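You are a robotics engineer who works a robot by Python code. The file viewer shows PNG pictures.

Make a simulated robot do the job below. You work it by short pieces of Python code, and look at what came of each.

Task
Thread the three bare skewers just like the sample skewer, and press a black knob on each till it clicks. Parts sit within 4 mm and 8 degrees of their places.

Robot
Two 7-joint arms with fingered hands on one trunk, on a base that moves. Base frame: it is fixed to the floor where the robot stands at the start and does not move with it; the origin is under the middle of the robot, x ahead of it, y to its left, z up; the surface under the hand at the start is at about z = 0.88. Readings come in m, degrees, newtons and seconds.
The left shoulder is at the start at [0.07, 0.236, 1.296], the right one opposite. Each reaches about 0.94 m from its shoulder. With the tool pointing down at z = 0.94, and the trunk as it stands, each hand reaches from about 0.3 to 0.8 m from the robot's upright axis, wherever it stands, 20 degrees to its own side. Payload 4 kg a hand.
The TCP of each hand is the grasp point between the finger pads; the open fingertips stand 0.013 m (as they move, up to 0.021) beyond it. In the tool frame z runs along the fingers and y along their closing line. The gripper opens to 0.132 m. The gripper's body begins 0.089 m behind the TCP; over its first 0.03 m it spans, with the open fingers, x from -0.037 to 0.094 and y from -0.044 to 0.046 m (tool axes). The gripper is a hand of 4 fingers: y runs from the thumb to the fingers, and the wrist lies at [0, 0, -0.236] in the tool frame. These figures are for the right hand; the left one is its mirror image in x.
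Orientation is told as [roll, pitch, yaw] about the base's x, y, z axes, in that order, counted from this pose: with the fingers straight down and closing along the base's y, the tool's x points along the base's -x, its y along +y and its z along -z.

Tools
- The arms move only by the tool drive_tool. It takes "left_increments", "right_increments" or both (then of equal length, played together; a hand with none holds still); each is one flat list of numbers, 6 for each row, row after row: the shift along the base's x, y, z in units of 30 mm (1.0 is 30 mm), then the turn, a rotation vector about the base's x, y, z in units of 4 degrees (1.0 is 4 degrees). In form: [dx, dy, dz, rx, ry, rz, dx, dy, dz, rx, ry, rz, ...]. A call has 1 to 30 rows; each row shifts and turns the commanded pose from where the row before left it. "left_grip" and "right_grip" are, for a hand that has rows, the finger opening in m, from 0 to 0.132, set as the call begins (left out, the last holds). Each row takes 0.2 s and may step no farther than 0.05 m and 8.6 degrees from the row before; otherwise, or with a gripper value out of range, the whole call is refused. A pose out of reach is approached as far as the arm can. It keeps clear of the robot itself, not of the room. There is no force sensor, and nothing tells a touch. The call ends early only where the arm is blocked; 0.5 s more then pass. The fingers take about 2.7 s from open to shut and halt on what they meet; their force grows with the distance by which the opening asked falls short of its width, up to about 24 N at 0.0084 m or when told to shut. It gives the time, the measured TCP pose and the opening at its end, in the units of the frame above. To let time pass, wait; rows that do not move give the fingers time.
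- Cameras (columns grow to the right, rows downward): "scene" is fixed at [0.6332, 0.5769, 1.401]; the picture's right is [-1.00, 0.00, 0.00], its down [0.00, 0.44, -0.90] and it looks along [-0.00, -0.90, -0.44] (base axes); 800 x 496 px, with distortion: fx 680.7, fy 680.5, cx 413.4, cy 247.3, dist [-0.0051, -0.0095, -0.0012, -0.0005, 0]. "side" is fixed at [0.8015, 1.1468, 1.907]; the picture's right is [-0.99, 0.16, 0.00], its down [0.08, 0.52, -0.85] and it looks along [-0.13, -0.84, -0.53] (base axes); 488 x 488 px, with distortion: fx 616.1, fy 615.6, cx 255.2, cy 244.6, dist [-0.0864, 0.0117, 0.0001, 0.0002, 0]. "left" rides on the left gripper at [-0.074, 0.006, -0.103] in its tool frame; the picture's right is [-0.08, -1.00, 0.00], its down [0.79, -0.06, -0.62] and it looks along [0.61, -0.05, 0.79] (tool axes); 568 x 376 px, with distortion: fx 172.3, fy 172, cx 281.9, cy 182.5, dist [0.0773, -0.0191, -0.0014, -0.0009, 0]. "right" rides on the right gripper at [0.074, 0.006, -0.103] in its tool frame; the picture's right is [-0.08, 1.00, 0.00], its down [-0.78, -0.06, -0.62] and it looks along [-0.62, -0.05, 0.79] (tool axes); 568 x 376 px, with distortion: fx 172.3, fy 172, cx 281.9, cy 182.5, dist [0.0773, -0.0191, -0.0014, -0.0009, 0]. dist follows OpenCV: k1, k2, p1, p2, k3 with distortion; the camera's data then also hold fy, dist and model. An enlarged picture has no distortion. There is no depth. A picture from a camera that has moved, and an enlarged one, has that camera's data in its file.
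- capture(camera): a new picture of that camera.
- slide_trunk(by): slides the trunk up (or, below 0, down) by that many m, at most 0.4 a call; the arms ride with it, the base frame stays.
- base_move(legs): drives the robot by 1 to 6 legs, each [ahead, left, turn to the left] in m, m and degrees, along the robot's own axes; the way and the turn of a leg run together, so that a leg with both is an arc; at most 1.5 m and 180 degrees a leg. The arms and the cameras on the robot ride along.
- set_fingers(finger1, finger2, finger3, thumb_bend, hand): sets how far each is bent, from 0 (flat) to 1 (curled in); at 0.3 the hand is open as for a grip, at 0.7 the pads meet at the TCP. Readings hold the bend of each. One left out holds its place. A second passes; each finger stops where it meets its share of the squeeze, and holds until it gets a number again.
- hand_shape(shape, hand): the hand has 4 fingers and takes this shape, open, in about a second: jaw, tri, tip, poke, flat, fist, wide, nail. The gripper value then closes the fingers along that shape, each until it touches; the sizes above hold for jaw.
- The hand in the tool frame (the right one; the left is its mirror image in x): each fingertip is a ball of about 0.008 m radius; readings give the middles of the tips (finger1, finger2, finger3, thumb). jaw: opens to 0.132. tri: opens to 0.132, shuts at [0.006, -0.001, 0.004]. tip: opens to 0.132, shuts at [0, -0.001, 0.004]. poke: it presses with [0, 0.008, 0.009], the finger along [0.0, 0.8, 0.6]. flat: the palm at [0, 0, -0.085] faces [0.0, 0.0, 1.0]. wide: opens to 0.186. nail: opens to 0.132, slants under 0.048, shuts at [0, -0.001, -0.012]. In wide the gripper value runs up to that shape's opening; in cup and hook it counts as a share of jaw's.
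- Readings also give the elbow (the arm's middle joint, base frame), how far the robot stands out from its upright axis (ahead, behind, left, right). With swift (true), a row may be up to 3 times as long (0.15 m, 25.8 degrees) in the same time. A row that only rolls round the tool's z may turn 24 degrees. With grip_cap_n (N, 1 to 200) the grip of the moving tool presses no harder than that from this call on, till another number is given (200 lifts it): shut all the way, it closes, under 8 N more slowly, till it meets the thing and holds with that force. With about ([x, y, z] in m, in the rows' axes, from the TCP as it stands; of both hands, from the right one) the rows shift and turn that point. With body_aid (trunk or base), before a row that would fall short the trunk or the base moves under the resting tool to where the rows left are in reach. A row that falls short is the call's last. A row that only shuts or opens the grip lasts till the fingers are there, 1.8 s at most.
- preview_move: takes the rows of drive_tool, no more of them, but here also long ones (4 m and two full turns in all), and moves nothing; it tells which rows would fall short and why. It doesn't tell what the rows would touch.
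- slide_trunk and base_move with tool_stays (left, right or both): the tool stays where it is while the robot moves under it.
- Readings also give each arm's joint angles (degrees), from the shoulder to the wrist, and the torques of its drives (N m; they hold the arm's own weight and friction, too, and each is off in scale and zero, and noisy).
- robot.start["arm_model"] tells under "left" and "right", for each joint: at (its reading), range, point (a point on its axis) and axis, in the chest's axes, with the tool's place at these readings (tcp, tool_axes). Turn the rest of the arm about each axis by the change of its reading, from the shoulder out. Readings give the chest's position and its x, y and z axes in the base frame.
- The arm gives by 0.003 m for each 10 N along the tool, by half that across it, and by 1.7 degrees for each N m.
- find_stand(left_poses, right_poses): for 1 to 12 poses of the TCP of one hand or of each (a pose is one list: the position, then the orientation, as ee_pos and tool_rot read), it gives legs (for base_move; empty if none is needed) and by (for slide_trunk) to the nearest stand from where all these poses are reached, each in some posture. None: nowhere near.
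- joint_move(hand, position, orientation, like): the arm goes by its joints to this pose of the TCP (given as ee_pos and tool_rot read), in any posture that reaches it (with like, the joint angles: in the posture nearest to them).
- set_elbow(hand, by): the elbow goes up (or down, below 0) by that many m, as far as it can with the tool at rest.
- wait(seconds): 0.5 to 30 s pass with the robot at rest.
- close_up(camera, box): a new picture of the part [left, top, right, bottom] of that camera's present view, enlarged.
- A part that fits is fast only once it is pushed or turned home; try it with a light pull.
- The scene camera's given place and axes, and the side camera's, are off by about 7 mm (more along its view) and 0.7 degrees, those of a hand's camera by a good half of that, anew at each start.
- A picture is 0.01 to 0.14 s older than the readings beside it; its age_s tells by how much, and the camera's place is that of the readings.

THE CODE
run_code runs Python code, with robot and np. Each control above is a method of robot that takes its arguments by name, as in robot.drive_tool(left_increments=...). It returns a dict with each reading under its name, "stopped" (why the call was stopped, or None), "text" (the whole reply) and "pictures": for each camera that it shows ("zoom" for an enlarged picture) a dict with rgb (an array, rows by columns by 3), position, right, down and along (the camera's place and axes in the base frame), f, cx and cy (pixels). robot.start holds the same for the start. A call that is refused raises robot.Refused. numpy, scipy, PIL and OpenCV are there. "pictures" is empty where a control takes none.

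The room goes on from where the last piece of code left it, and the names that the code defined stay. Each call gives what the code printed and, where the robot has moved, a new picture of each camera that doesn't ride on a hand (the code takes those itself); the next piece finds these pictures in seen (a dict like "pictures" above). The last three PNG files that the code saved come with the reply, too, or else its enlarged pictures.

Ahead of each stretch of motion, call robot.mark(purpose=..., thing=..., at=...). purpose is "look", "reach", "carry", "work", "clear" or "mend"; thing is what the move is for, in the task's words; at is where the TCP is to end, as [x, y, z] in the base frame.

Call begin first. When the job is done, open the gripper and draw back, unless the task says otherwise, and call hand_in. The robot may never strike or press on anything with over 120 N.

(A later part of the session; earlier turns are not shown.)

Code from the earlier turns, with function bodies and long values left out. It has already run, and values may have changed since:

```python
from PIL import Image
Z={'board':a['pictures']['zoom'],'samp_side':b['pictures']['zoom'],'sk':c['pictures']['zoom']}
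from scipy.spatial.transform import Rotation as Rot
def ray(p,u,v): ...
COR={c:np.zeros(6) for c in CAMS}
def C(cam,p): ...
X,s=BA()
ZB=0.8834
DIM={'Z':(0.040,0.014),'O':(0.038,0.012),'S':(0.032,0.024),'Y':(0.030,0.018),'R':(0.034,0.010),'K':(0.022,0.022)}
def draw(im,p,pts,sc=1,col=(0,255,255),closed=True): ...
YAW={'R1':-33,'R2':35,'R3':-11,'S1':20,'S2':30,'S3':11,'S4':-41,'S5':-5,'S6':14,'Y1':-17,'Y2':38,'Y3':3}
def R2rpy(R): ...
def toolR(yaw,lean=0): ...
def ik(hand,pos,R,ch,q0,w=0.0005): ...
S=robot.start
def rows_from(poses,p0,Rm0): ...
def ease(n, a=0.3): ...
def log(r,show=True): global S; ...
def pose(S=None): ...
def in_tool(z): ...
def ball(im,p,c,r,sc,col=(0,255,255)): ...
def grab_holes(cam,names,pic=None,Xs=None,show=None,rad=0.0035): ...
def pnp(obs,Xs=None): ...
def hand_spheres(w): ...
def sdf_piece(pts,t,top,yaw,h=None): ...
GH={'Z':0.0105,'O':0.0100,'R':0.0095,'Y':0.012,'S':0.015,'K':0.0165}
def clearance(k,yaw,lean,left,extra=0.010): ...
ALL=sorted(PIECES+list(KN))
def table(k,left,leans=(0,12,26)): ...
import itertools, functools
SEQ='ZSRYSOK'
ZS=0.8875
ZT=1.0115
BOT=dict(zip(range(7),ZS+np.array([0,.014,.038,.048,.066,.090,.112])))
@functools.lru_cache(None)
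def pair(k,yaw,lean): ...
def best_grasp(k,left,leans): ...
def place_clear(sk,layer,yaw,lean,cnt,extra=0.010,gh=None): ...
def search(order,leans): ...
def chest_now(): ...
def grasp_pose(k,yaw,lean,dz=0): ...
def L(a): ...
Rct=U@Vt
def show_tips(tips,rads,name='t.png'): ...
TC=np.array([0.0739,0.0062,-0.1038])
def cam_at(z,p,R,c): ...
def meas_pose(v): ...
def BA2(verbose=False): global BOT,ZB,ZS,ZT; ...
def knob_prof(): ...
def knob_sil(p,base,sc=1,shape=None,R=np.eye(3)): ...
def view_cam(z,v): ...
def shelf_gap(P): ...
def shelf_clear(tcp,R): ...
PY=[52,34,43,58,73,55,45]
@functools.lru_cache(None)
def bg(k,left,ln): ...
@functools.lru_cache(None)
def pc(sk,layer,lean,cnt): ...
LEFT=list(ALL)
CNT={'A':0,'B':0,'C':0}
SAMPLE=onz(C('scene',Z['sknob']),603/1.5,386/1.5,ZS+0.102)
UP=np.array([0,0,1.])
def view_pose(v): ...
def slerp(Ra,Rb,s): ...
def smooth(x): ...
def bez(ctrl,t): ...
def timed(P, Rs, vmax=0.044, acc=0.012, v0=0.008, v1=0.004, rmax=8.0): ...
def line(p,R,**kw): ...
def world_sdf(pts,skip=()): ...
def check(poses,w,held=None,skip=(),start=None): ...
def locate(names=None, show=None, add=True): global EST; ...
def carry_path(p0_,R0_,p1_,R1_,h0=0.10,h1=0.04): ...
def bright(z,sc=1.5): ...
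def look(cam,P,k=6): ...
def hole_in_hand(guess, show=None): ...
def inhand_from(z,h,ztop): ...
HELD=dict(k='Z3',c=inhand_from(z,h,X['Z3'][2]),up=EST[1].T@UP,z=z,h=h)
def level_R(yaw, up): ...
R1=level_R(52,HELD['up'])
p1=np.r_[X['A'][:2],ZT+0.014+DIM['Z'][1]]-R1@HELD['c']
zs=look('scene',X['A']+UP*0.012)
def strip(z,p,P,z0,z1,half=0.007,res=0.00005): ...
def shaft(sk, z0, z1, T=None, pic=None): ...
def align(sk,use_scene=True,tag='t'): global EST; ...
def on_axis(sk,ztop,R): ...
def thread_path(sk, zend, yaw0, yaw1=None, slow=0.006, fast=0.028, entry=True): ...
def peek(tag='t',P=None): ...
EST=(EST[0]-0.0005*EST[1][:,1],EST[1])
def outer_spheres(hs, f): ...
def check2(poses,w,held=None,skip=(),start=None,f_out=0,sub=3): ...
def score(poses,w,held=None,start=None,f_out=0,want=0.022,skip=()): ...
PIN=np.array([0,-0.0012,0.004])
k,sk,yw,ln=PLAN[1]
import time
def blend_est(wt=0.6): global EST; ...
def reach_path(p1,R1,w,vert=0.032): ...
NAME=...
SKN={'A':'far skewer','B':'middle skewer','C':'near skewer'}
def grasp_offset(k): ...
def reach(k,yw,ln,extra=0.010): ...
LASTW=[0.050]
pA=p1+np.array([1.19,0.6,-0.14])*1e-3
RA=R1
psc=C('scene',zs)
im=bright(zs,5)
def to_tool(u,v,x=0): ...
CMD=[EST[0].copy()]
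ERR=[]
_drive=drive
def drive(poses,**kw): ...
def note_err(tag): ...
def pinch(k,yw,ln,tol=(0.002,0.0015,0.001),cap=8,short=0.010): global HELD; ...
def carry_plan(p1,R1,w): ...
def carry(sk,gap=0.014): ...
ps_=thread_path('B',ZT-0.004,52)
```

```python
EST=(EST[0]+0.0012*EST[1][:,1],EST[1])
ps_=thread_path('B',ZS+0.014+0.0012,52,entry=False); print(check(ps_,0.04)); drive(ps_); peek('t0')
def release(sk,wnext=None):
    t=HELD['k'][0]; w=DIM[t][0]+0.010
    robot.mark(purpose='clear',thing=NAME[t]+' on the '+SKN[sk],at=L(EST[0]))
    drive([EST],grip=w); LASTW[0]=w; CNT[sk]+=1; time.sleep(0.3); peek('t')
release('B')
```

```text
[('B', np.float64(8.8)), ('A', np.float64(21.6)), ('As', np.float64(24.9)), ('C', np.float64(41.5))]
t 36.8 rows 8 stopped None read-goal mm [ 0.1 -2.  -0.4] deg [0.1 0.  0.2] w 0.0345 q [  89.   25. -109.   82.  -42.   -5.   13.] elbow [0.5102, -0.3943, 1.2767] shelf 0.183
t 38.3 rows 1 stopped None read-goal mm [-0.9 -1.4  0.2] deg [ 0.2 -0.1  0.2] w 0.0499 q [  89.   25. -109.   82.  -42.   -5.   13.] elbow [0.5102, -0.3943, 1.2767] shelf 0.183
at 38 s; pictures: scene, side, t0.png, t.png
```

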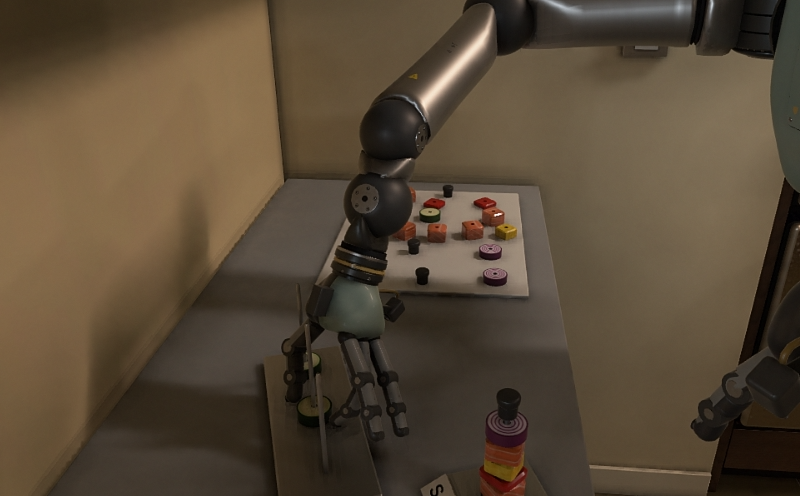

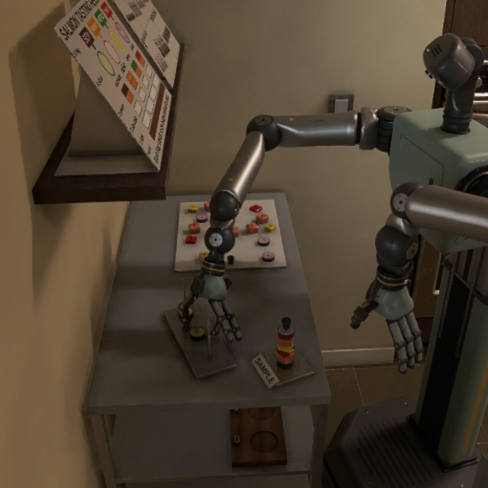

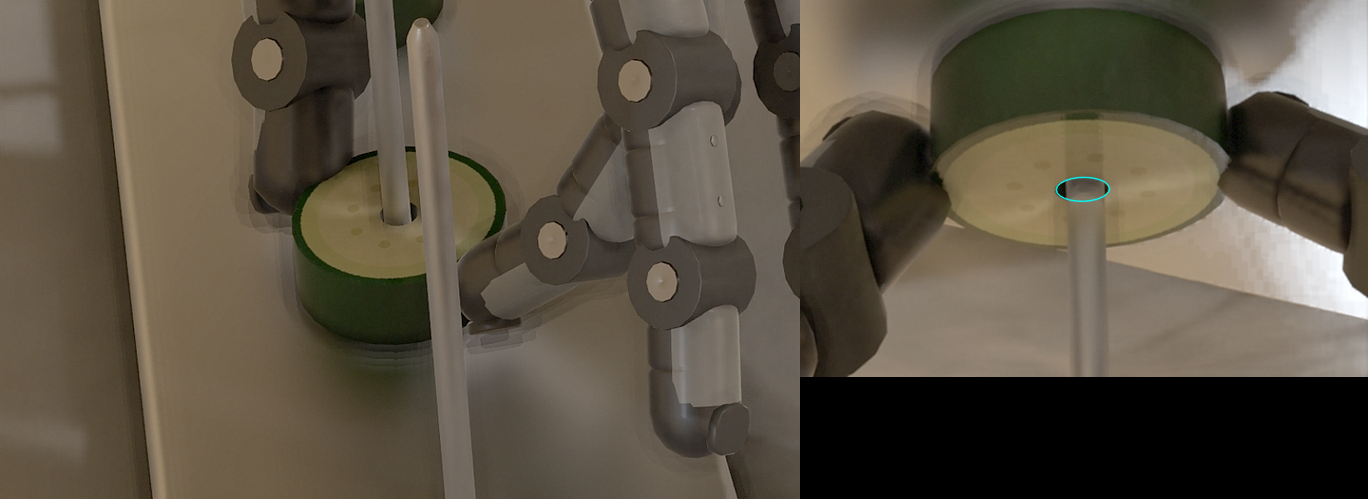

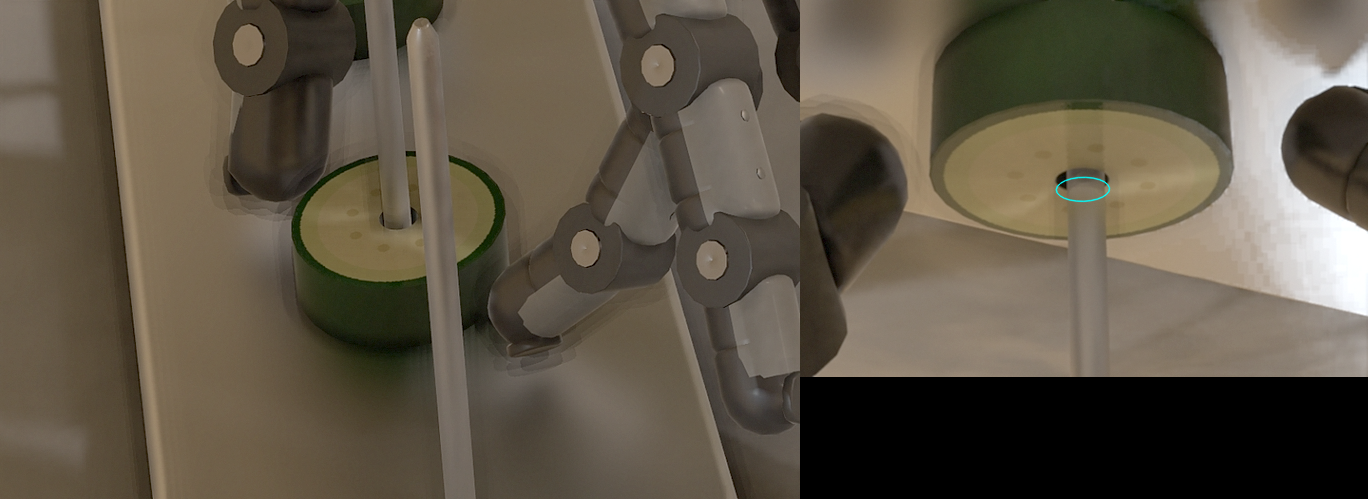

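```python
_hs=hand_spheres
def outer_spheres(hs,b):
    hs=hs.copy(); m=np.zeros(len(hs),bool); m[30:60]=True; a=np.radians(64*b); y=hs[m,1]-0.033; z=hs[m,2]+0.09
    hs[m,1]=0.033+y*np.cos(a)-z*np.sin(a); hs[m,2]=-0.09+y*np.sin(a)+z*np.cos(a); return hs
print(outer_spheres(hand_spheres(0.04),0.16)[30],outer_spheres(hand_spheres(0.04),0.3)[30])
def swept(w,bs): 
    h=hand_spheres(w); return np.vstack([h[:30],h[60:]]+[outer_spheres(h,b)[30:60] for b in bs])
GH.update(Z=0.012,O=0.0112,R=0.0108,Y=0.013,S=0.0175,K=0.0175)
BMAX={'Z':0.17,'O':0.2,'R':0.25,'S':0.3,'Y':0.3,'K':0.3}
def clearance_all(k,yaw,lean):
    t=k[0]; R=toolR(yaw,lean); tcp=np.r_[X[k][:2],ZB+GH[t]]-R@PIN
    hs=swept(DIM[t][0]+0.010,np.linspace(0,BMAX[t],4)); pts=hs[:,:3]@R.T+tcp
    wall=(pts[:,1]-hs[:,3]+0.80+(pts[:,0]-0.36)*0.1).min()
    return {j:min(wall,(sdf_piece(pts,j[0],X[j],YAW.get(j,0))-hs[:,3]).min()) for j in ALL if j!=k}
pair=functools.lru_cache(None)(clearance_all)
def place_clear(sk,layer,yaw,lean,cnt):
    t=SEQ[layer]; R=toolR(yaw,lean); res={}; hs=swept(DIM[t][0]+0.010,np.linspace(0,BMAX[t],4))
    for zb in np.linspace(BOT[layer],ZT+0.01,14):
        pts=hs[:,:3]@R.T+np.r_[X[sk][:2],zb+GH[t]]-R@PIN
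        for j in 'ABC':
            cyl=[(0.0025,ZT)]
            if j!=sk and cnt[j]>0: cyl.append((0.022,BOT[cnt[j]] if cnt[j]<6 else ZS+0.102))
            if j!=sk and cnt[j]==7: cyl.append((0.011,ZT+0.01))
            for r,top in cyl:
                dxy=np.hypot(*(pts[:,:2]-X[j][:2]).T)-r; dz=pts[:,2]-top
                d=(np.hypot(np.maximum(dxy,0),np.maximum(dz,0))+np.minimum(np.maximum(dxy,dz),0)-hs[:,3]).min()
                res[j]=min(res.get(j,1),d)
    return {j:round(1000*d) for j,d in res.items()}
for ly,yws in [(1,(34,38,41,45)),(2,(43,47)),(6,(45,55))]:
    for yw in yws: print(SEQ[ly],yw,[(ln,place_clear('B',ly,yw,ln,dict(A=ly+1,C=ly))) for ln in (4,14,22,26)])
PY=[52,40,45,58,73,55,50]
def replan(first=None,leanopts=None):
    @functools.lru_cache(None)
    def pc(sk,layer,lean,cnt):
        r=place_clear(sk,layer,PY[layer],lean,dict(zip('ABC',cnt)))
        return min(min(v+(4 if j==sk else 0) for j,v in r.items())/1000,shelf_clear(np.r_[X[sk][:2],ZT+0.022+GH[SEQ[layer]]+0.004],toolR(min(PY[layer],55),lean))-0.005)
    @functools.lru_cache(None)
    def bg(k,left,ln): return best_grasp(k,left,(ln,))
    beam=[(1,0,[],tuple(LEFT),tuple(CNT[j] for j in 'ABC'))]
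    for i in range(len(LEFT)):
        nb={}
        for mn,sm,seq,left,cnt in beam:
            for si,sk in enumerate('ABC'):
                ly=cnt[si]
                if ly==7 or (ly==6 and min(cnt)<6): continue
                for k in left:
                    if k[0]!=SEQ[ly]: continue
                    for ln in ((29,) if ly==0 else (22,26) if ly==1 else (6,12,17) if ly in(2,6) else (8,14,22)):
                        c=pc(sk,ly,ln,cnt)
                        if c<0.006: continue
                        g=bg(k,left,ln); l2=tuple(j for j in left if j!=k); c2=tuple(n_+(j==si) for j,n_ in enumerate(cnt))
                        e=(min(mn,g[1],c,0.007),sm+g[0]+min(c,0.016)-ln*(2e-4 if ly in(2,5) else 5e-5),seq+[(k,sk,g[2],ln,round(g[1]*1000),round(c*1000))],l2,c2)
                        if (l2,c2) not in nb or e[:2]>nb[l2,c2][:2]: nb[l2,c2]=e
        beam=sorted(nb.values(),key=lambda e:(round(e[0],3),e[1]),reverse=True)[:250]
        if not beam: print('dead',i);return
    for e in beam[0][2]: print(e)
    return [e[:4] for e in beam[0][2]]
PLAN=replan()
```

```text
[-0.023       0.08819659 -0.00178245  0.0085    ] [-0.023       0.07378361  0.00573765  0.0085    ]
S 34 [(4, {'A': 22, 'B': -2, 'C': -4}), (14, {'A': 20, 'B': 0, 'C': -2}), (22, {'A': 19, 'B': 8, 'C': -1}), (26, {'A': 18, 'B': 13, 'C': 0})]
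S 38 [(4, {'A': 23, 'B': -2, 'C': 1}), (14, {'A': 21, 'B': 0, 'C': 4}), (22, {'A': 20, 'B': 8, 'C': 5}), (26, {'A': 18, 'B': 13, 'C': 6})]
S 41 [(4, {'A': 25, 'B': -2, 'C': 6}), (14, {'A': 22, 'B': 0, 'C': 7}), (22, {'A': 20, 'B': 8, 'C': 8}), (26, {'A': 19, 'B': 13, 'C': 9})]
S 45 [(4, {'A': 27, 'B': -2, 'C': 9}), (14, {'A': 24, 'B': 0, 'C': 12}), (22, {'A': 22, 'B': 8, 'C': 13}), (26, {'A': 20, 'B': 13, 'C': 14})]
R 43 [(4, {'A': 28, 'B': 15, 'C': 5}), (14, {'A': 26, 'B': 16, 'C': 9}), (22, {'A': 22, 'B': 19, 'C': 11}), (26, {'A': 20, 'B': 19, 'C': 12})]
R 47 [(4, {'A': 30, 'B': 15, 'C': 5}), (14, {'A': 27, 'B': 16, 'C': 9}), (22, {'A': 24, 'B': 19, 'C': 12}), (26, {'A': 21, 'B': 19, 'C': 14})]
K 45 [(4, {'A': 41, 'B': 13, 'C': 13}), (14, {'A': 38, 'B': 13, 'C': 14}), (22, {'A': 35, 'B': 13, 'C': 16}), (26, {'A': 34, 'B': 13, 'C': 18})]
K 55 [(4, {'A': 45, 'B': 13, 'C': 22}), (14, {'A': 42, 'B': 13, 'C': 26}), (22, {'A': 39, 'B': 13, 'C': 28}), (26, {'A': 36, 'B': 13, 'C': 29})]
('S4', 'A', -41, 26, 8, 8)
('Z1', 'C', -45, 29, 7, 12)
('R2', 'A', -55, 17, 8, 13)
('Y3', 'A', 3, 22, 25, 20)
('S3', 'B', 11, 22, 6, 7)
('R3', 'B', -11, 12, 50, 13)
('S5', 'A', -5, 22, 7, 17)
('O2', 'A', 60, 22, 16, 21)
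('S6', 'C', 14, 26, 20, 14)
('Y2', 'B', -52, 14, 30, 19)
('S1', 'B', 20, 8, 7, 6)
('R1', 'C', 57, 17, 4, 7)
('Y1', 'C', 73, 8, 17, 21)
('S2', 'C', 30, 8, 50, 22)
('O3', 'B', 20, 14, 50, 19)
('O1', 'C', 20, 8, 49, 25)
('K1', 'B', 20, 12, 42, 17)
('K3', 'C', 20, 6, 50, 17)
('K2', 'A', 20, 17, 50, 8)
at 38 s; pictures: none, as the robot has not moved
```

```python
def check2(poses,w,held=None,skip=(),start=None,f_out=0,sub=3):
    hs=swept(w,np.linspace(0,f_out,3)); prev=start or EST; PT=[];RD=[];SC=[]
    for n_,(P,R) in enumerate(poses):
        for f in np.arange(1,sub+1)/sub:
            p=prev[0]*(1-f)+P*f; Rr=slerp(prev[1],R,f); pts=hs[:,:3]@Rr.T+p; rad=hs[:,3]
            if held is not None:
                c,t=held; r=DIM[t][0]/2*(1.3 if t in 'SYR' else 1); a=np.linspace(0,2*np.pi,16,endpoint=False)
                b=p+Rr@c-UP*DIM[t][1]; ring=np.c_[r*np.cos(a),r*np.sin(a),0*a]; pts=np.vstack([pts,b,b+ring,b+0.5*ring]); rad=np.r_[rad,np.zeros(33)]
            PT.append(pts);RD.append(rad);SC.append(shelf_clear(p,Rr))
        prev=(P,R)
    n=len(PT); pts=np.vstack(PT); rad=np.concatenate(RD)
    res={j:(d-rad).reshape(n,-1).min(1) for j,d in world_sdf(pts,skip).items()}; res['shelf']=np.array(SC)
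    return res,np.array([q.mean(0) for q in PT])
_score=score
def score(poses,w,held=None,start=None,f_out=None,want=0.022,skip=()):
    return _score(poses,w,held,start,BMAX[held[1]] if held is not None else BOPEN(w),want,skip)
def BOPEN(w): return float(np.clip((0.05-w)*11+0.02,0.02,0.3))
k,sk,yw,ln=PLAN.pop(0)
reach(k,yw,ln); print(S['right_fingertips'],S['right_bend'])
```

```text
reach: rows 22 slack -11.1 A [('Bs', -1.6), ('S4', 4.3), ('A', 7.8), ('B', 13.0)]
Traceback (most recent call last):
  File "code46", line 20, in <module>
    reach(k,yw,ln); print(S['right_fingertips'],S['right_bend'])
    ~~~~~^^^^^^^^^
  File "code39", line 31, in reach
    ps=reach_path(pg,Rg,w)
  File "code39", line 22, in reach_path
    print('reach: rows',len(best[1]),'slack %.1f %s'%(best[2][0]*1000,best[2][1]),best[3]); assert best[2][0]>-0.002; return best[1]
                                                                                                   ^^^^^^^^^^^^^^^^^
AssertionError
at 38 s; pictures: none, as the robot has not moved
```

```python
STACK={'A':[('Z',0)],'B':[('Z',0)],'C':[]}
def cyl_sdf(pts,c,r,top):
    dxy=np.hypot(pts[:,0]-c[0],pts[:,1]-c[1])-r; dz=pts[:,2]-top
    return np.hypot(np.maximum(dxy,0),np.maximum(dz,0))+np.minimum(np.maximum(dxy,dz),0)
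def world_sdf(pts,skip=()):
    D={}; low=pts[:,2]<ZB+0.07; pl=pts[low]
    for j in LEFT:
        if j in skip: continue
        d=np.full(len(pts),0.06); near=(np.abs(pl[:,0]-X[j][0])<0.07)&(np.abs(pl[:,1]-X[j][1])<0.07); i=np.flatnonzero(low)[near]
        if len(i): d[i]=np.minimum(sdf_piece(pts[i],j[0],X[j],YAW.get(j,0)),0.06)
        D[j]=d
    for j in 'ABC':
        if j not in skip: D[j]=cyl_sdf(pts,X[j],0.0025,ZT)
        if STACK[j]:
            d=np.full(len(pts),0.06); i=np.flatnonzero(D.get(j,d*0)<0.085)
            for ly,(t,yw_) in enumerate(STACK[j]):
                if len(i): d[i]=np.minimum(d[i],sdf_piece(pts[i],t,np.r_[X[j][:2],BOT[ly]+DIM[t][1]],yw_))
            D[j+'s']=d
    D['sample']=cyl_sdf(pts,SAMPLE,0.024,ZT+0.011); D['wall']=pts[:,1]+0.80+(pts[:,0]-0.36)*0.1
    return D
def slack_dense(P,RM,hs,want,extra=None):
    pts=np.einsum('nij,kj->nki',RM,hs[:,:3])+P[:,None]; rad=hs[:,3]; n=len(P)
    res={j:(d.reshape(n,-1)-rad).min(1) for j,d in world_sdf(pts.reshape(-1,3)).items()}
    res['shelf']=shelf_gap(P-RM[:,:,2]*0.3145)-0.043; res['floor']=(pts[...,2]-rad).min(1)-ZB
    d0=np.linalg.norm(P-P[0],axis=1); d1=np.linalg.norm(P-P[-1],axis=1); out={}
    for j,d in res.items():
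        need=np.minimum(want,np.minimum(d[0]-0.001+0.2*np.maximum(d0-0.025,0),d[-1]-0.001+0.2*np.maximum(d1-0.025,0))); out[j]=d-need
    return out,res
def opt_path(p1,R1,hs,v0,v1,want,start_dir):
    # straight v0 up at the start, straight v1 down at the end, a smooth curve between
    p0_,R0_=EST; a=p0_+start_dir*v0; b=p1+UP*v1; rv=Rot.from_matrix(R1@R0_.T).as_rotvec()
    def build(x,n):
        t=np.linspace(0,1,n); c1=a+start_dir*(0.015+abs(x[0])); c5=b+UP*(0.012+abs(x[1]))
        base=[c1+(c5-c1)*f for f in (0.15,0.5,0.85)]
        P=bez([a,c1,base[0]+x[2:5],base[1]+x[5:8],base[2]+x[8:11],c5,b],t)
        s_=np.r_[0,np.cumsum(np.linalg.norm(np.diff(P,axis=0),axis=1))]; Lt=s_[-1]; s_/=Lt
        lo=np.clip(0.08+x[11]*4,0.02,0.6); hi=np.clip(0.92+x[12]*4,lo+0.3,0.985); xs=np.clip((s_-lo)/(hi-lo),0,1); xs=0.4*smooth(xs)+0.6*xs
        m=max(2,n//12); P=np.vstack([p0_+(a-p0_)*np.linspace(0,1,m,endpoint=False)[:,None],P,b+(p1-b)*np.linspace(0,1,m+1)[1:,None]]); xs=np.r_[np.zeros(m),xs,np.ones(m)]
        RM=Rot.from_rotvec(xs[:,None]*rv).as_matrix()@R0_
        rot_len=np.degrees(np.linalg.norm(rv))/8*0.044
        return P,RM,Lt+max(0,rot_len-(hi-lo)*Lt)*0.5
    def cost(x):
        P,RM,Lt=build(x,48); out,_=slack_dense(P,RM,hs,want)
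        D=np.diff(P,axis=0); D/=np.linalg.norm(D,axis=1,keepdims=True)+1e-9; bend=(np.diff(D,axis=0)**2).sum()
        return Lt+0.15*bend+40*sum(max(0,-d.min()) for d in out.values())+2*sum(np.maximum(0,-d).sum() for d in out.values())
    rng=np.random.default_rng(0); mu=np.array([0.02,0.02,-0.04,0,0.04,-0.04,0,0.03,0,0,0.03,0,0.]); sg=np.array([.015,.015]+[.05]*9+[.03,.02]); best=(cost(mu),mu)
    for it in range(16):
        Xs=mu+sg*rng.standard_normal((36,13)); Xs[0]=best[1]; cs=np.array([cost(x) for x in Xs]); o=np.argsort(cs)[:8]
        if cs[o[0]]<best[0]: best=(cs[o[0]],Xs[o[0]].copy())
        sg=0.55*sg+0.45*np.sqrt(((Xs[o]-mu)**2).mean(0)); mu=Xs[o].mean(0)
    P,RM,Lt=build(best[1],140); out,res=slack_dense(P,RM,hs,want); j=min(out,key=lambda j:out[j].min())
    print('path %.3f m, top z %.3f, slack %.1f %s'%(Lt,P[:,2].max(),out[j].min()*1000,j),[(j,round(float(d.min())*1000,1)) for j,d in sorted(res.items(),key=lambda e:e[1].min())[:5]])
    assert out[j].min()>-0.0025
    return P,list(RM)
def reach_path(p1,R1,w):
    back=EST[1][:,0].copy(); back[2]=0; back/=np.linalg.norm(back); sd=UP+0.35*back; sd/=np.linalg.norm(sd)
    P,Rs=opt_path(p1,R1,swept(w,[0,BOPEN(w)]),0.010,0.030,0.02,sd); return timed(P,Rs,acc=0.009,v0=0.006,v1=0.002)
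def carry_plan(p1,R1,w):
    t=HELD['k'][0]; r=DIM[t][0]/2*(1.3 if t in 'SYR' else 1); a=np.linspace(0,2*np.pi,14,endpoint=False); e1=np.array([0,1.,0]); e2=np.cross(HELD['up'],e1)
    b=HELD['c']-HELD['up']*DIM[t][1]; ring=r*(np.cos(a)[:,None]*e1+np.sin(a)[:,None]*e2); pts=np.vstack([b,b+ring,b+0.5*ring[::2]])
    hs=np.vstack([swept(w,[0.05,BMAX[t]]),np.c_[pts,np.zeros(len(pts))]])
    P,Rs=opt_path(p1,R1,hs,0.012,0.010,0.018,UP); return timed(P,Rs,acc=0.009,v0=0.004,v1=0.003)
t0=time.time(); reach(k,yw,ln); print(S['right_fingertips'],S['right_bend'],time.time()-t0)
```

```text
path 0.532 m, top z 0.972, slack -1.2 A [('Bs', 0.1), ('S4', 4.3), ('floor', 4.8), ('B', 9.8), ('S5', 14.5)]
t 43.1 rows 19 stopped None read-goal mm [ 0.1  1.9 -0.6] deg [-0.  0.  0.] w 0.0411 q [  96.   71. -116.  106.  -67.  -29.   81.] elbow [0.3527, -0.6212, 1.2964] shelf 0.203
located by 7 holes; true-reading mm [ 0.2 -1.8 -0.3] true-goal mm [-0.  -0.1 -0.7] rms 0.88
piece from pinch (along, across, height) mm [ 0.1 -0.  16.8]
[[0.0234, 0.1035, -0.0137], [-0.0006, 0.0292, 0.0049], [-0.023, 0.1021, -0.0129], [0.0007, -0.031, 0.0031]] [0.0, 0.57, 0.0, 0.58] 20.7656466960907
at 43 s; pictures: scene, side, t.png
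```

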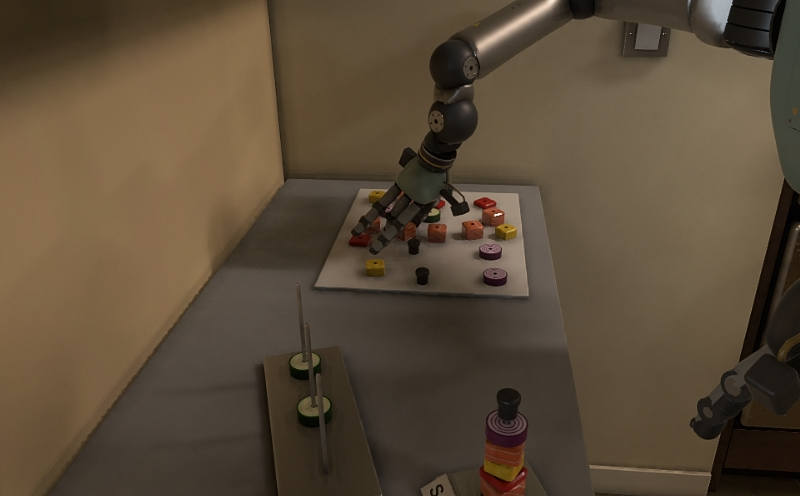

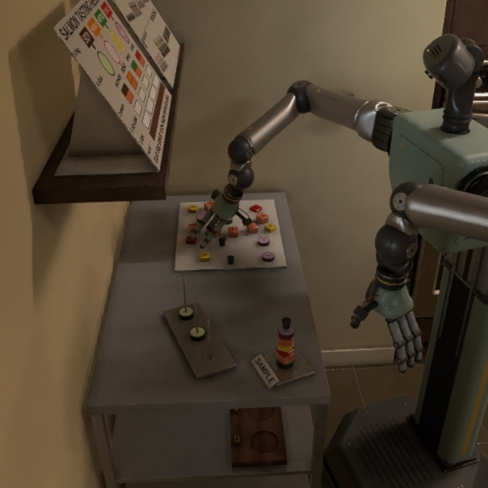

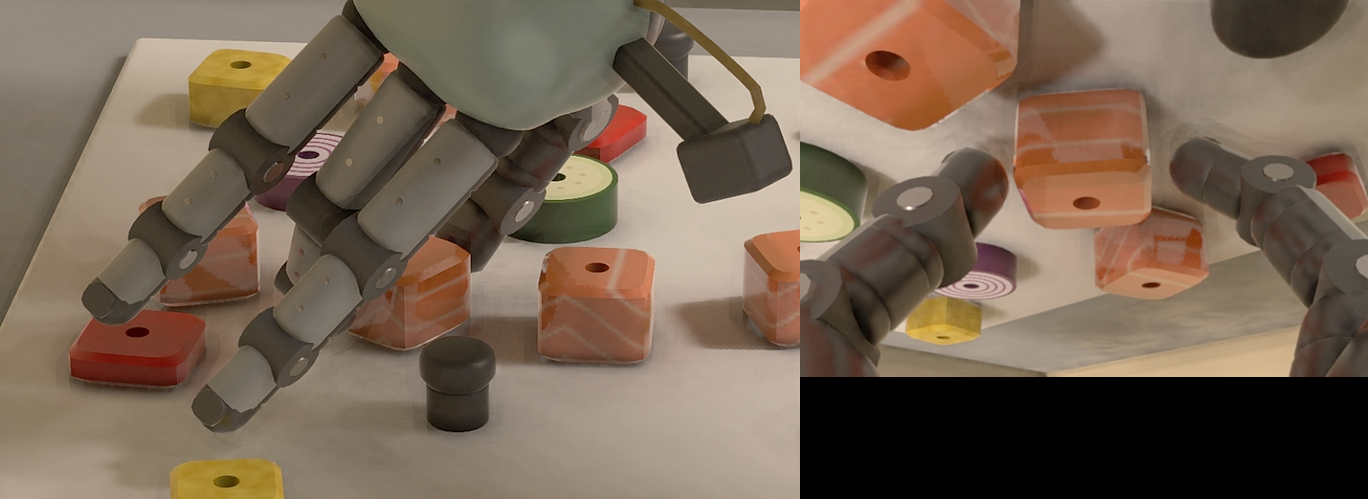

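```python
def BOPEN(w): return 0.03
def pinch(k,yw,ln,tol=(0.002,0.0018,0.0015),cap=8,short=0.012):
    global HELD
    note_err('pick'); g=grasp_offset(k)
    if abs(g[0])>tol[0] or abs(g[1])>tol[1] or g[2]-GH[k[0]]>tol[2]:
        pg,Rg=grasp_pose(k,yw,ln); drive([(pg,Rg)])
    r=drive([EST],grip=DIM[k[0]][0]-short,cap=cap); LASTW[0]=0.0; time.sleep(1.2)
    LEFT.remove(k); locate(add=False)
    if k[0]=='K': HELD=dict(k=k,up=EST[1].T@UP,c=EST[1].T@(X[k]-EST[0])); return
    c0=EST[1].T@(X[k]-EST[0]); z,h=hole_in_hand(c0)
    HELD=dict(k=k,c=inhand_from(z,h,X[k][2]),up=EST[1].T@UP,dyaw=YAW.get(k,yw)-R2rpy(EST[1])[2],hpx=h[2:])
    print('in hand',(HELD['c']*1000).round(1),'shifted by',((HELD['c']-c0)*1000).round(1),'hole px',h[2:],'pinch height %.1f'%(grasp_offset(k)[2]*1000))
    peek('t0')
def set_hide(gap):
    t=HELD['k'][0]; d=TC+Rct.T@COR['right'][:3]-HELD['c']; vz=d@HELD['up']+DIM[t][1]; hor=np.linalg.norm(d-HELD['up']*(d@HELD['up']))
    r=DIM[t][0]/2 if t!='K' else 0.009
    HELD['hide']=max(0.006,r*vz/(hor-r)-gap+0.003)
def carry(sk,gap=0.009):
    t=HELD['k'][0]; ly=CNT[sk]; assert SEQ[ly]==t
    R1=level_R(min(PY[ly],55),HELD['up']); p1=on_axis(sk,ZT+gap+DIM[t][1],R1)
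    ps=carry_plan(p1,R1,DIM[t][0])
    robot.mark(purpose='carry',thing=NAME[t]+' onto the '+SKN[sk],at=L(on_axis(sk,BOT[ly]+DIM[t][1],R1)))
    drive(ps); print('tips',S['right_fingertips'],S['right_bend']); set_hide(gap-0.002)
    if t!='K': off=align(sk); note_err('hover'+sk); return off
pinch(k,yw,ln); off=carry(sk)
```

```text
arm error pick [-1.1 -0.6 -1.9]
t 44.4 rows 1 stopped None read-goal mm [ 0.2  2.  -0.1] deg [-0.  -0.1 -0.1] w 0.0291 q [  96.   71. -116.  106.  -67.  -29.   81.] elbow [0.3527, -0.6212, 1.2964] shelf 0.203
located by 5 holes; true-reading mm [ 0.2 -1.8 -0.4] true-goal mm [-0.  -0.  -0.2] rms 0.96
in hand [-3.3 -1.1 -2.4] shifted by [-0.2  0.   0.1] hole px (np.int32(54), np.int32(24)) pinch height 16.7
path 0.463 m, top z 1.073, slack 1.0 R3 [('floor', -3.6), ('R3', 6.6), ('A', 9.0), ('K2', 12.6), ('S5', 13.2)]
t 48.9 rows 17 stopped None read-goal mm [ 0.2 -0.2  0.1] deg [ 0.2 -0.2 -0.1] w 0.0287 q [ 103.   34. -104.   88.  -59.    1.   24.] elbow [0.4895, -0.4479, 1.3536] shelf 0.074
tips [[0.0231, 0.0798, 0.0031], [0.0006, 0.0221, 0.0049], [-0.0231, 0.0795, 0.0033], [-0.0004, -0.0235, 0.004]] [0.25, 0.62, 0.25, 0.61]
shafts ['A', 'B'] moved in hand px [1.2 0.7] true-reading [-0.2   0.3   0.45] true-goal [0.25 0.19 0.33] dc [-0.03  0.14 -0.12] res [-0.2 -0.  -0.   0.3 -0.2  0.2]
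hole - tip mm [ 0.13  0.26 33.49] tilt 0.23
arm error hoverA [-0.8 -0.4 -1.7]
at 49 s; pictures: scene, side, t0.png, t.png
```

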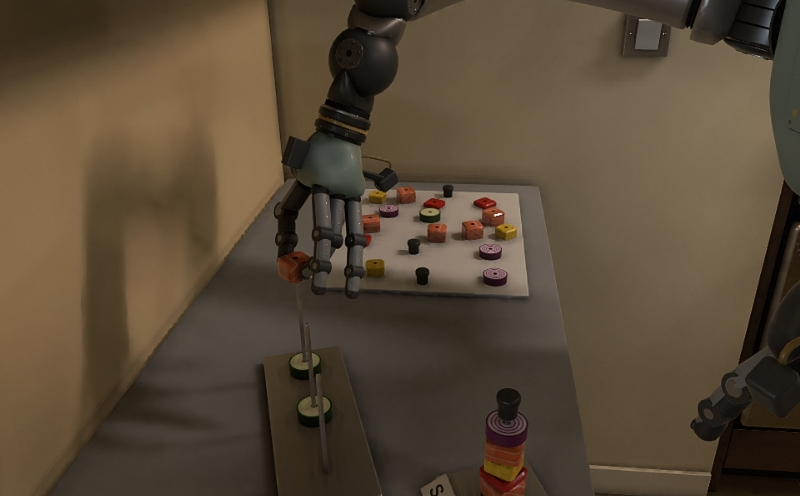

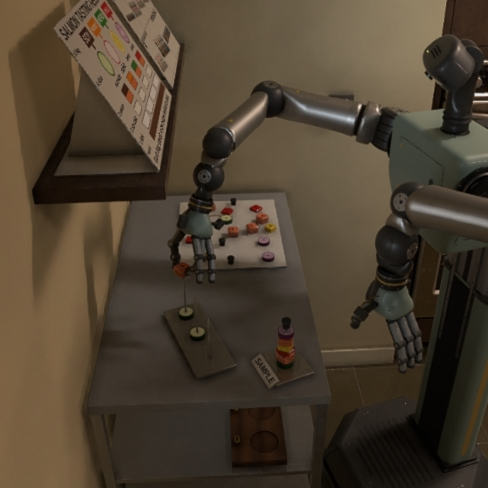

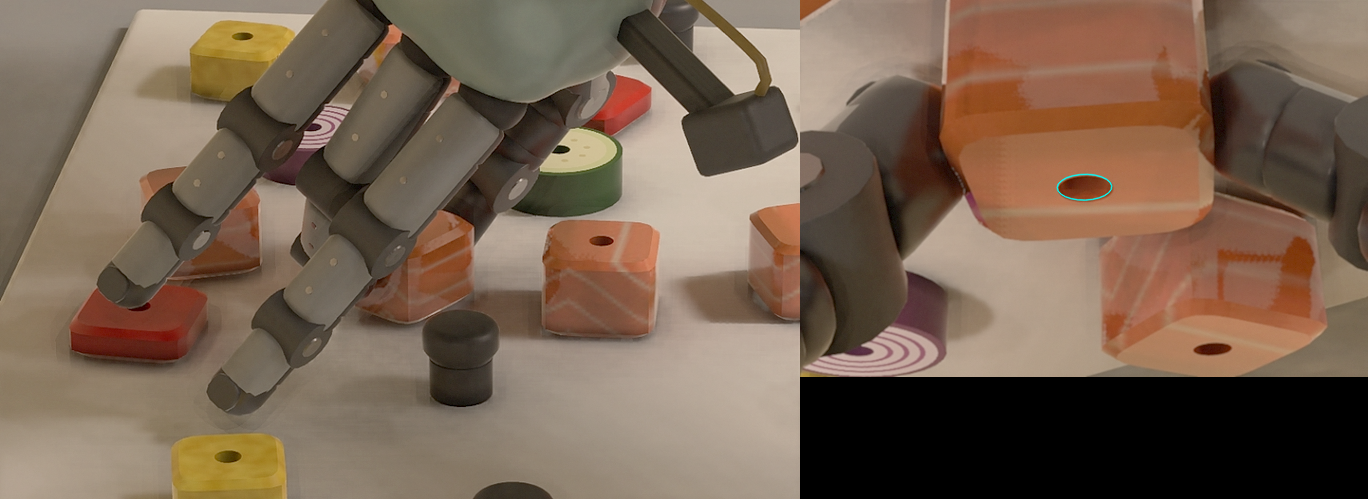

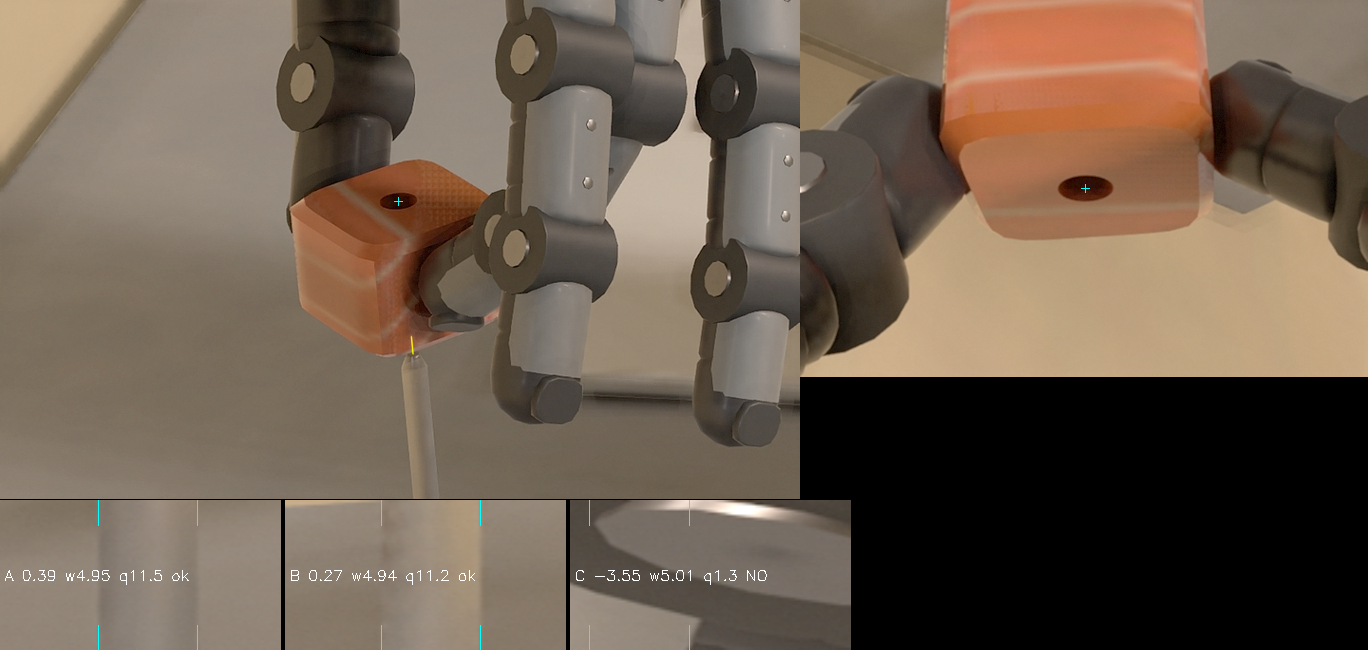

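```python
def thread_path(sk,zend,yaw0,yaw1=None,slow=0.006,fast=0.028,entry=True):
    h=DIM[HELD['k'][0]][1]; P=EST[0]+EST[1]@HELD['c']; z=P[2]; out=[]
    R=level_R(yaw0,HELD['up'])
    if entry:
        gap=z-h-ZT; steps=[gap*0.65,gap*0.25] if gap>0.005 else [gap*0.6]
        for g in steps+[-0.001,-0.005,-0.011]:
            zz=ZT+h+g
            if zz>zend+0.002: out.append((on_axis(sk,zz,R),R)); z=zz
    t=np.linspace(0,1,40); Rs=[level_R(yaw0+((yaw1 or yaw0)-yaw0)*smooth(x),HELD['up']) for x in t]
    if z-zend>0.0005: out+=timed(np.array([on_axis(sk,z+(zend-z)*x,Rr) for x,Rr in zip(t,Rs)]),Rs,vmax=fast,acc=0.007,v0=slow,v1=0.002)
    return out
def settle(sk,off,lim=0.0013):
    # a larger offset is taken out on the way to 3.5 mm over the tip, and measured again there
    if np.hypot(*off[:2])>lim:
        t=HELD['k'][0]; R=level_R(min(PY[CNT[sk]],55),HELD['up']); z=(EST[0]+EST[1]@HELD['c'])[2]; ze=min(z-0.001,ZT+DIM[t][1]+0.0035)
        drive([(on_axis(sk,(z+ze)/2,R),R),(on_axis(sk,ze,R),R)]); set_hide(0.002); off=align(sk,tag='t1')
    return off
def thread(sk,above=0.001):
    t=HELD['k'][0]; ly=CNT[sk]; y0=min(PY[ly],55)
    ps=thread_path(sk,BOT[ly]+DIM[t][1]+above,y0,PY[ly])
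    res,_=check2(ps,DIM[t][0],f_out=S['right_bend'][0]+0.02); print([(j,round(float(d.min())*1000,1)) for j,d in sorted(res.items(),key=lambda e:e[1].min())[:4]])
    drive(ps); peek('t2')
def release(sk):
    t=HELD['k'][0]; w=DIM[t][0]+0.012
    robot.mark(purpose='clear',thing=NAME[t]+' on the '+SKN[sk],at=L(EST[0]))
    drive([EST],grip=w); LASTW[0]=w; CNT[sk]+=1; STACK[sk].append((t,R2rpy(EST[1])[2]+HELD.get('dyaw',0))); time.sleep(0.3); peek('t3')
thread(sk)
```

```text
[('B', 7.6), ('As', 8.9), ('A', 13.1), ('Bs', 18.7)]
t 51.8 rows 13 stopped None read-goal mm [-0.2  0.8 -0.9] deg [-0.2  0.1 -0.1] w 0.0287 q [  92.   32. -108.   84.  -49.   -6.   20.] elbow [0.4985, -0.4359, 1.2938] shelf 0.150
at 52 s; pictures: scene, side, t2.png
```

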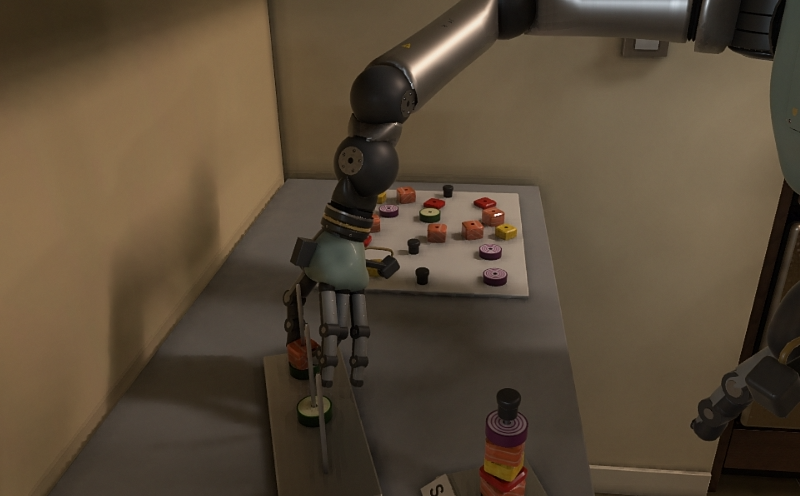

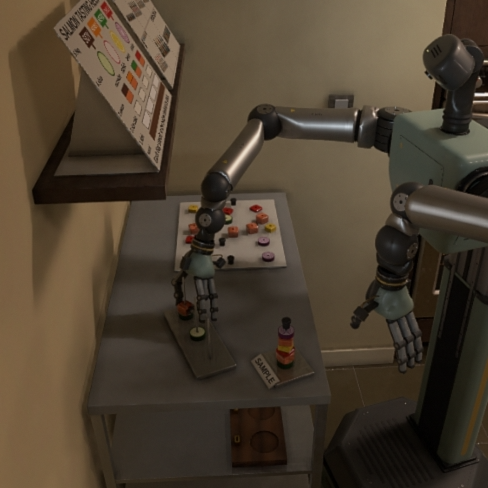

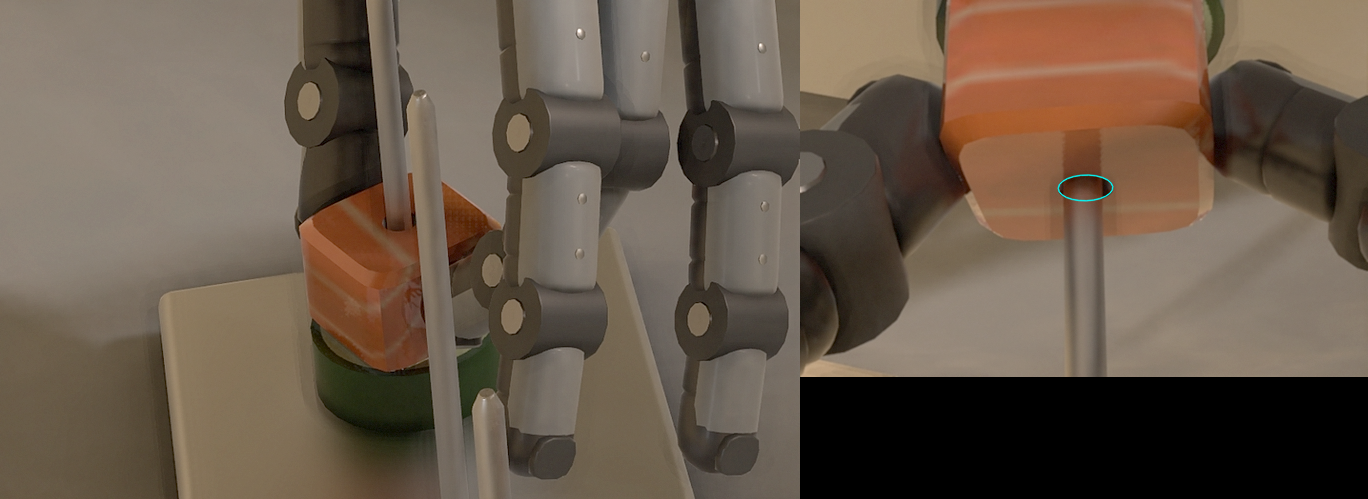

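```python
def release(sk,wn=0):
    t=HELD['k'][0]; w=max(DIM[t][0]+0.009,wn)
    robot.mark(purpose='clear',thing=NAME[t]+' on the '+SKN[sk],at=L(EST[0]))
    drive([EST],grip=w); LASTW[0]=w; CNT[sk]+=1; STACK[sk].append((t,R2rpy(EST[1])[2]+HELD.get('dyaw',0))); time.sleep(0.3); peek('t3')
def reach(k,yw,ln):
    blend_est(); pg,Rg=grasp_pose(k,yw,ln); w=LASTW[0]; assert w>=DIM[k[0]][0]+0.0085
    ps=reach_path(pg,Rg,w)
    robot.mark(purpose='reach',thing=NAME[k[0]],at=L(pg))
    drive(ps)
    rp=locate(); print('piece from pinch (along, across, height) mm',(grasp_offset(k)*1000).round(1))
    z=look('right',X[k]-UP*0.005,3); a=bright(look('scene',X[k]),1); b=bright(z,1)
    im=np.zeros((499,1368,3),np.uint8); im[:499,:800]=a; im[:b.shape[0],800:800+b.shape[1]]=b; Image.fromarray(im).save('t.png')
def next_piece():
    global k,sk,yw,ln
    release(sk,DIM[PLAN[0][0][0]][0]+0.010); k,sk,yw,ln=PLAN.pop(0); print('NEXT',k,sk,yw,ln); reach(k,yw,ln)
print(PLAN[0]); print([(y,round(1000*min(v for j,v in pair('Z1',y,29).items() if j in LEFT))) for y in range(-60,90,5)])
next_piece()
```

```text
('Z1', 'C', -45, 29)
[(-60, 1), (-55, 2), (-50, 4), (-45, 7), (-40, 3), (-35, -2), (-30, -8), (-25, -11), (-20, -15), (-15, -20), (-10, -23), (-5, -20), (0, -12), (5, -5), (10, -5), (15, -9), (20, -14), (25, -18), (30, -19), (35, -14), (40, -8), (45, -2), (50, -5), (55, -7), (60, -12), (65, -17), (70, -10), (75, -2), (80, 4), (85, 1)]
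t 53.2 rows 1 stopped None read-goal mm [-0.2  0.8 -0.5] deg [-0.2  0.1 -0.1] w 0.0492 q [  92.   32. -108.   84.  -49.   -6.   20.] elbow [0.5007, -0.4371, 1.2944] shelf 0.150
NEXT Z1 C -45 29
path 0.525 m, top z 0.979, slack 1.0 R1 [('floor', 2.5), ('Z1', 4.3), ('R1', 7.0), ('S3', 7.6), ('As', 8.1)]
t 58.2 rows 19 stopped None read-goal mm [-1.1 -1.2  0.9] deg [0.  0.  0.2] w 0.0496 q [  90.   86. -110.  110.  -62.  -35.   72.] elbow [0.2746, -0.6534, 1.2827] shelf 0.247
located by 5 holes; true-reading mm [ 0.2 -0.2 -0.8] true-goal mm [-0.6 -1.7  0.1] rms 0.54
piece from pinch (along, across, height) mm [ 1.6 -0.7 12.1]
at 58 s; pictures: scene, side, t3.png, t.png
```

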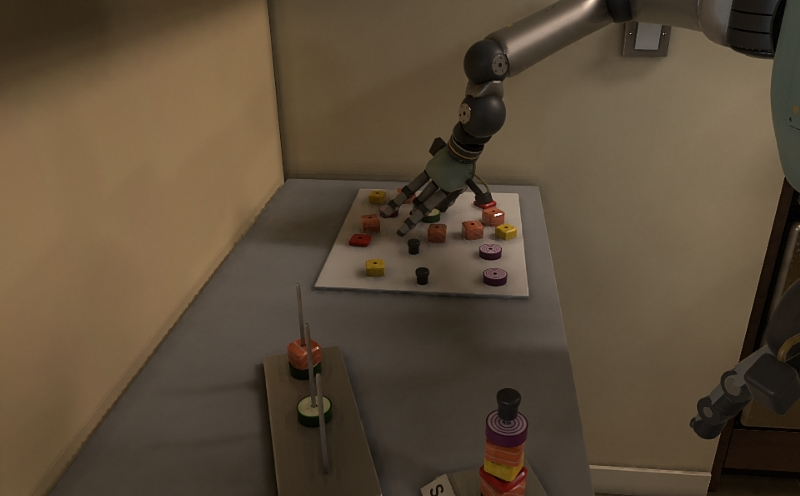

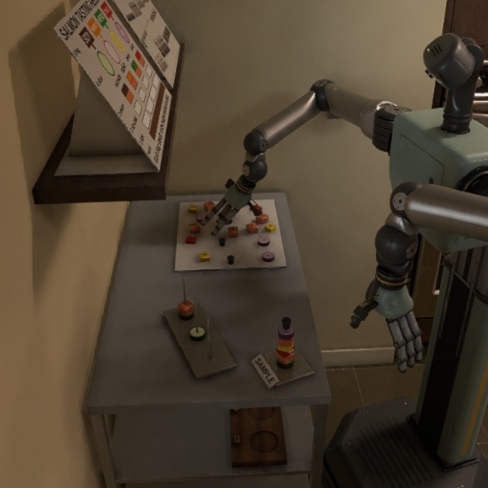

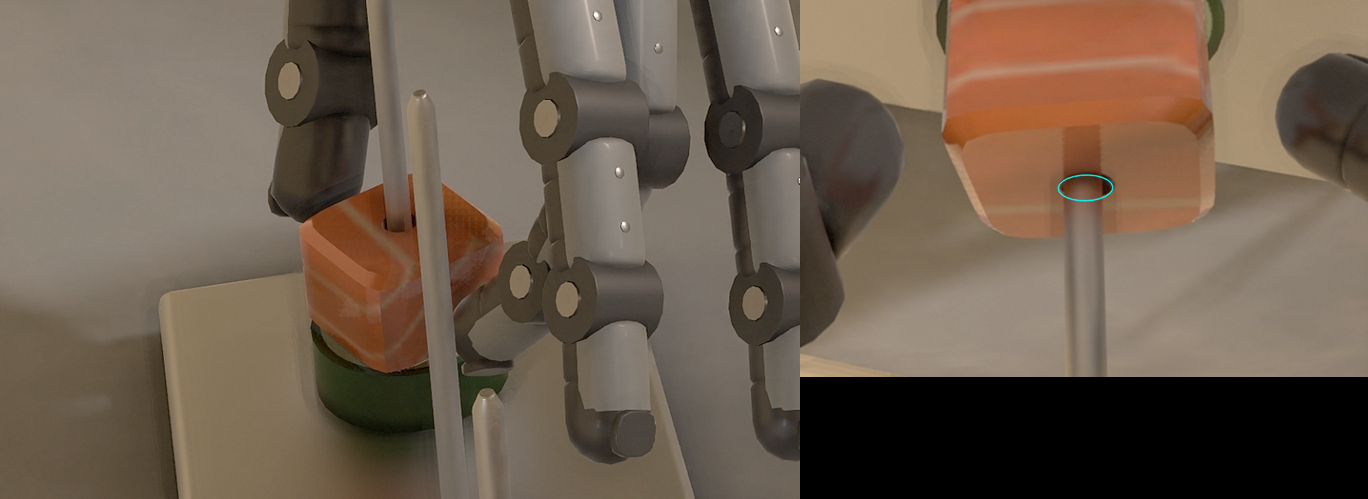

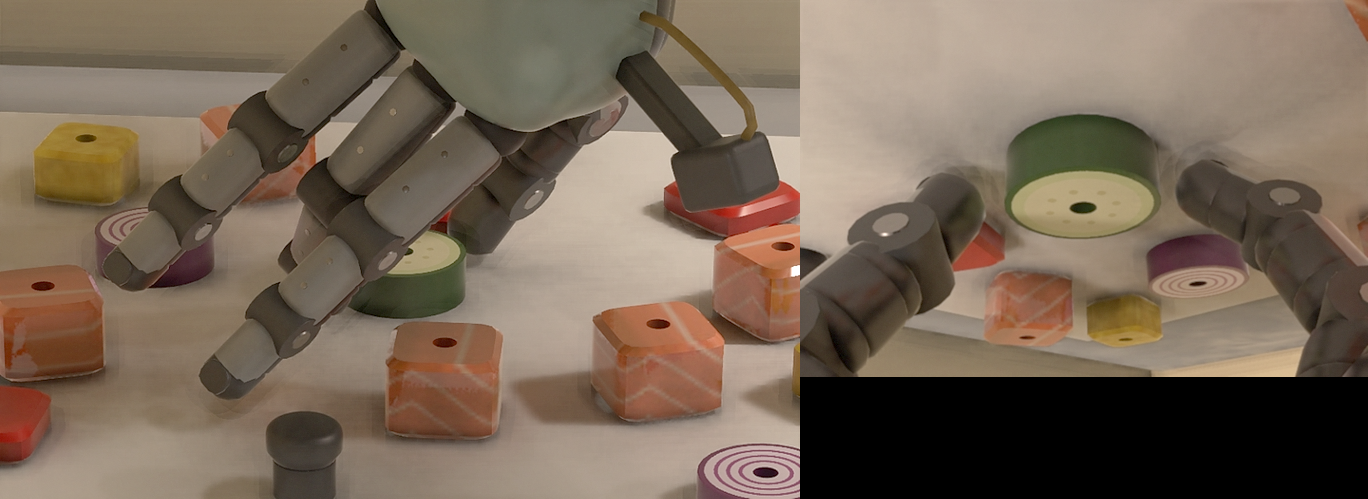

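```python
pinch(k,yw,ln,cap=7); off=carry(sk)
```

```text
arm error pick [-1.4 -1.5 -1.9]
t 59.3 rows 1 stopped None read-goal mm [-0.2  0.7  0.7] deg [ 0.  -0.1 -0.1] w 0.036 q [  90.   86. -110.  110.  -62.  -35.   72.] elbow [0.2746, -0.6534, 1.2827] shelf 0.247
located by 5 holes; true-reading mm [ 0.3  0.  -0.9] true-goal mm [ 0.4  0.4 -0.1] rms 0.58
in hand [-0.6 -0.3  1.9] shifted by [-0.2 -0.1  0.1] hole px (np.int32(55), np.int32(25)) pinch height 12.0
path 0.705 m, top z 1.077, slack 1.0 R1 [('floor', -3.2), ('S3', 7.0), ('R1', 7.6), ('S5', 7.8), ('C', 9.0)]
t 64.9 rows 22 stopped None read-goal mm [-1.2 -0.1  0.9] deg [ 0.2  0.  -0.2] w 0.0352 q [ 100.   15. -102.   82.  -56.   -1.   25.] elbow [0.5148, -0.3359, 1.3447] shelf 0.120
tips [[0.0227, 0.0917, -0.0036], [0.0006, 0.0252, 0.0051], [-0.0231, 0.0901, -0.0032], [0.001, -0.0268, 0.0033]] [0.11, 0.6, 0.15, 0.59]
shafts ['B', 'C'] moved in hand px [-3. -2.] true-reading [0.37 0.52 0.16] true-goal [-0.04  0.24  1.02] dc [ 0.22 -0.34  0.13] res [ 0.3  0.3  0.1  0.1 -0.4  0. ]
hole - tip mm [ 0.15 -0.07 23.78] tilt 0.18
arm error hoverC [-1.  -0.8 -1. ]
at 65 s; pictures: scene, side, t0.png, t.png
```

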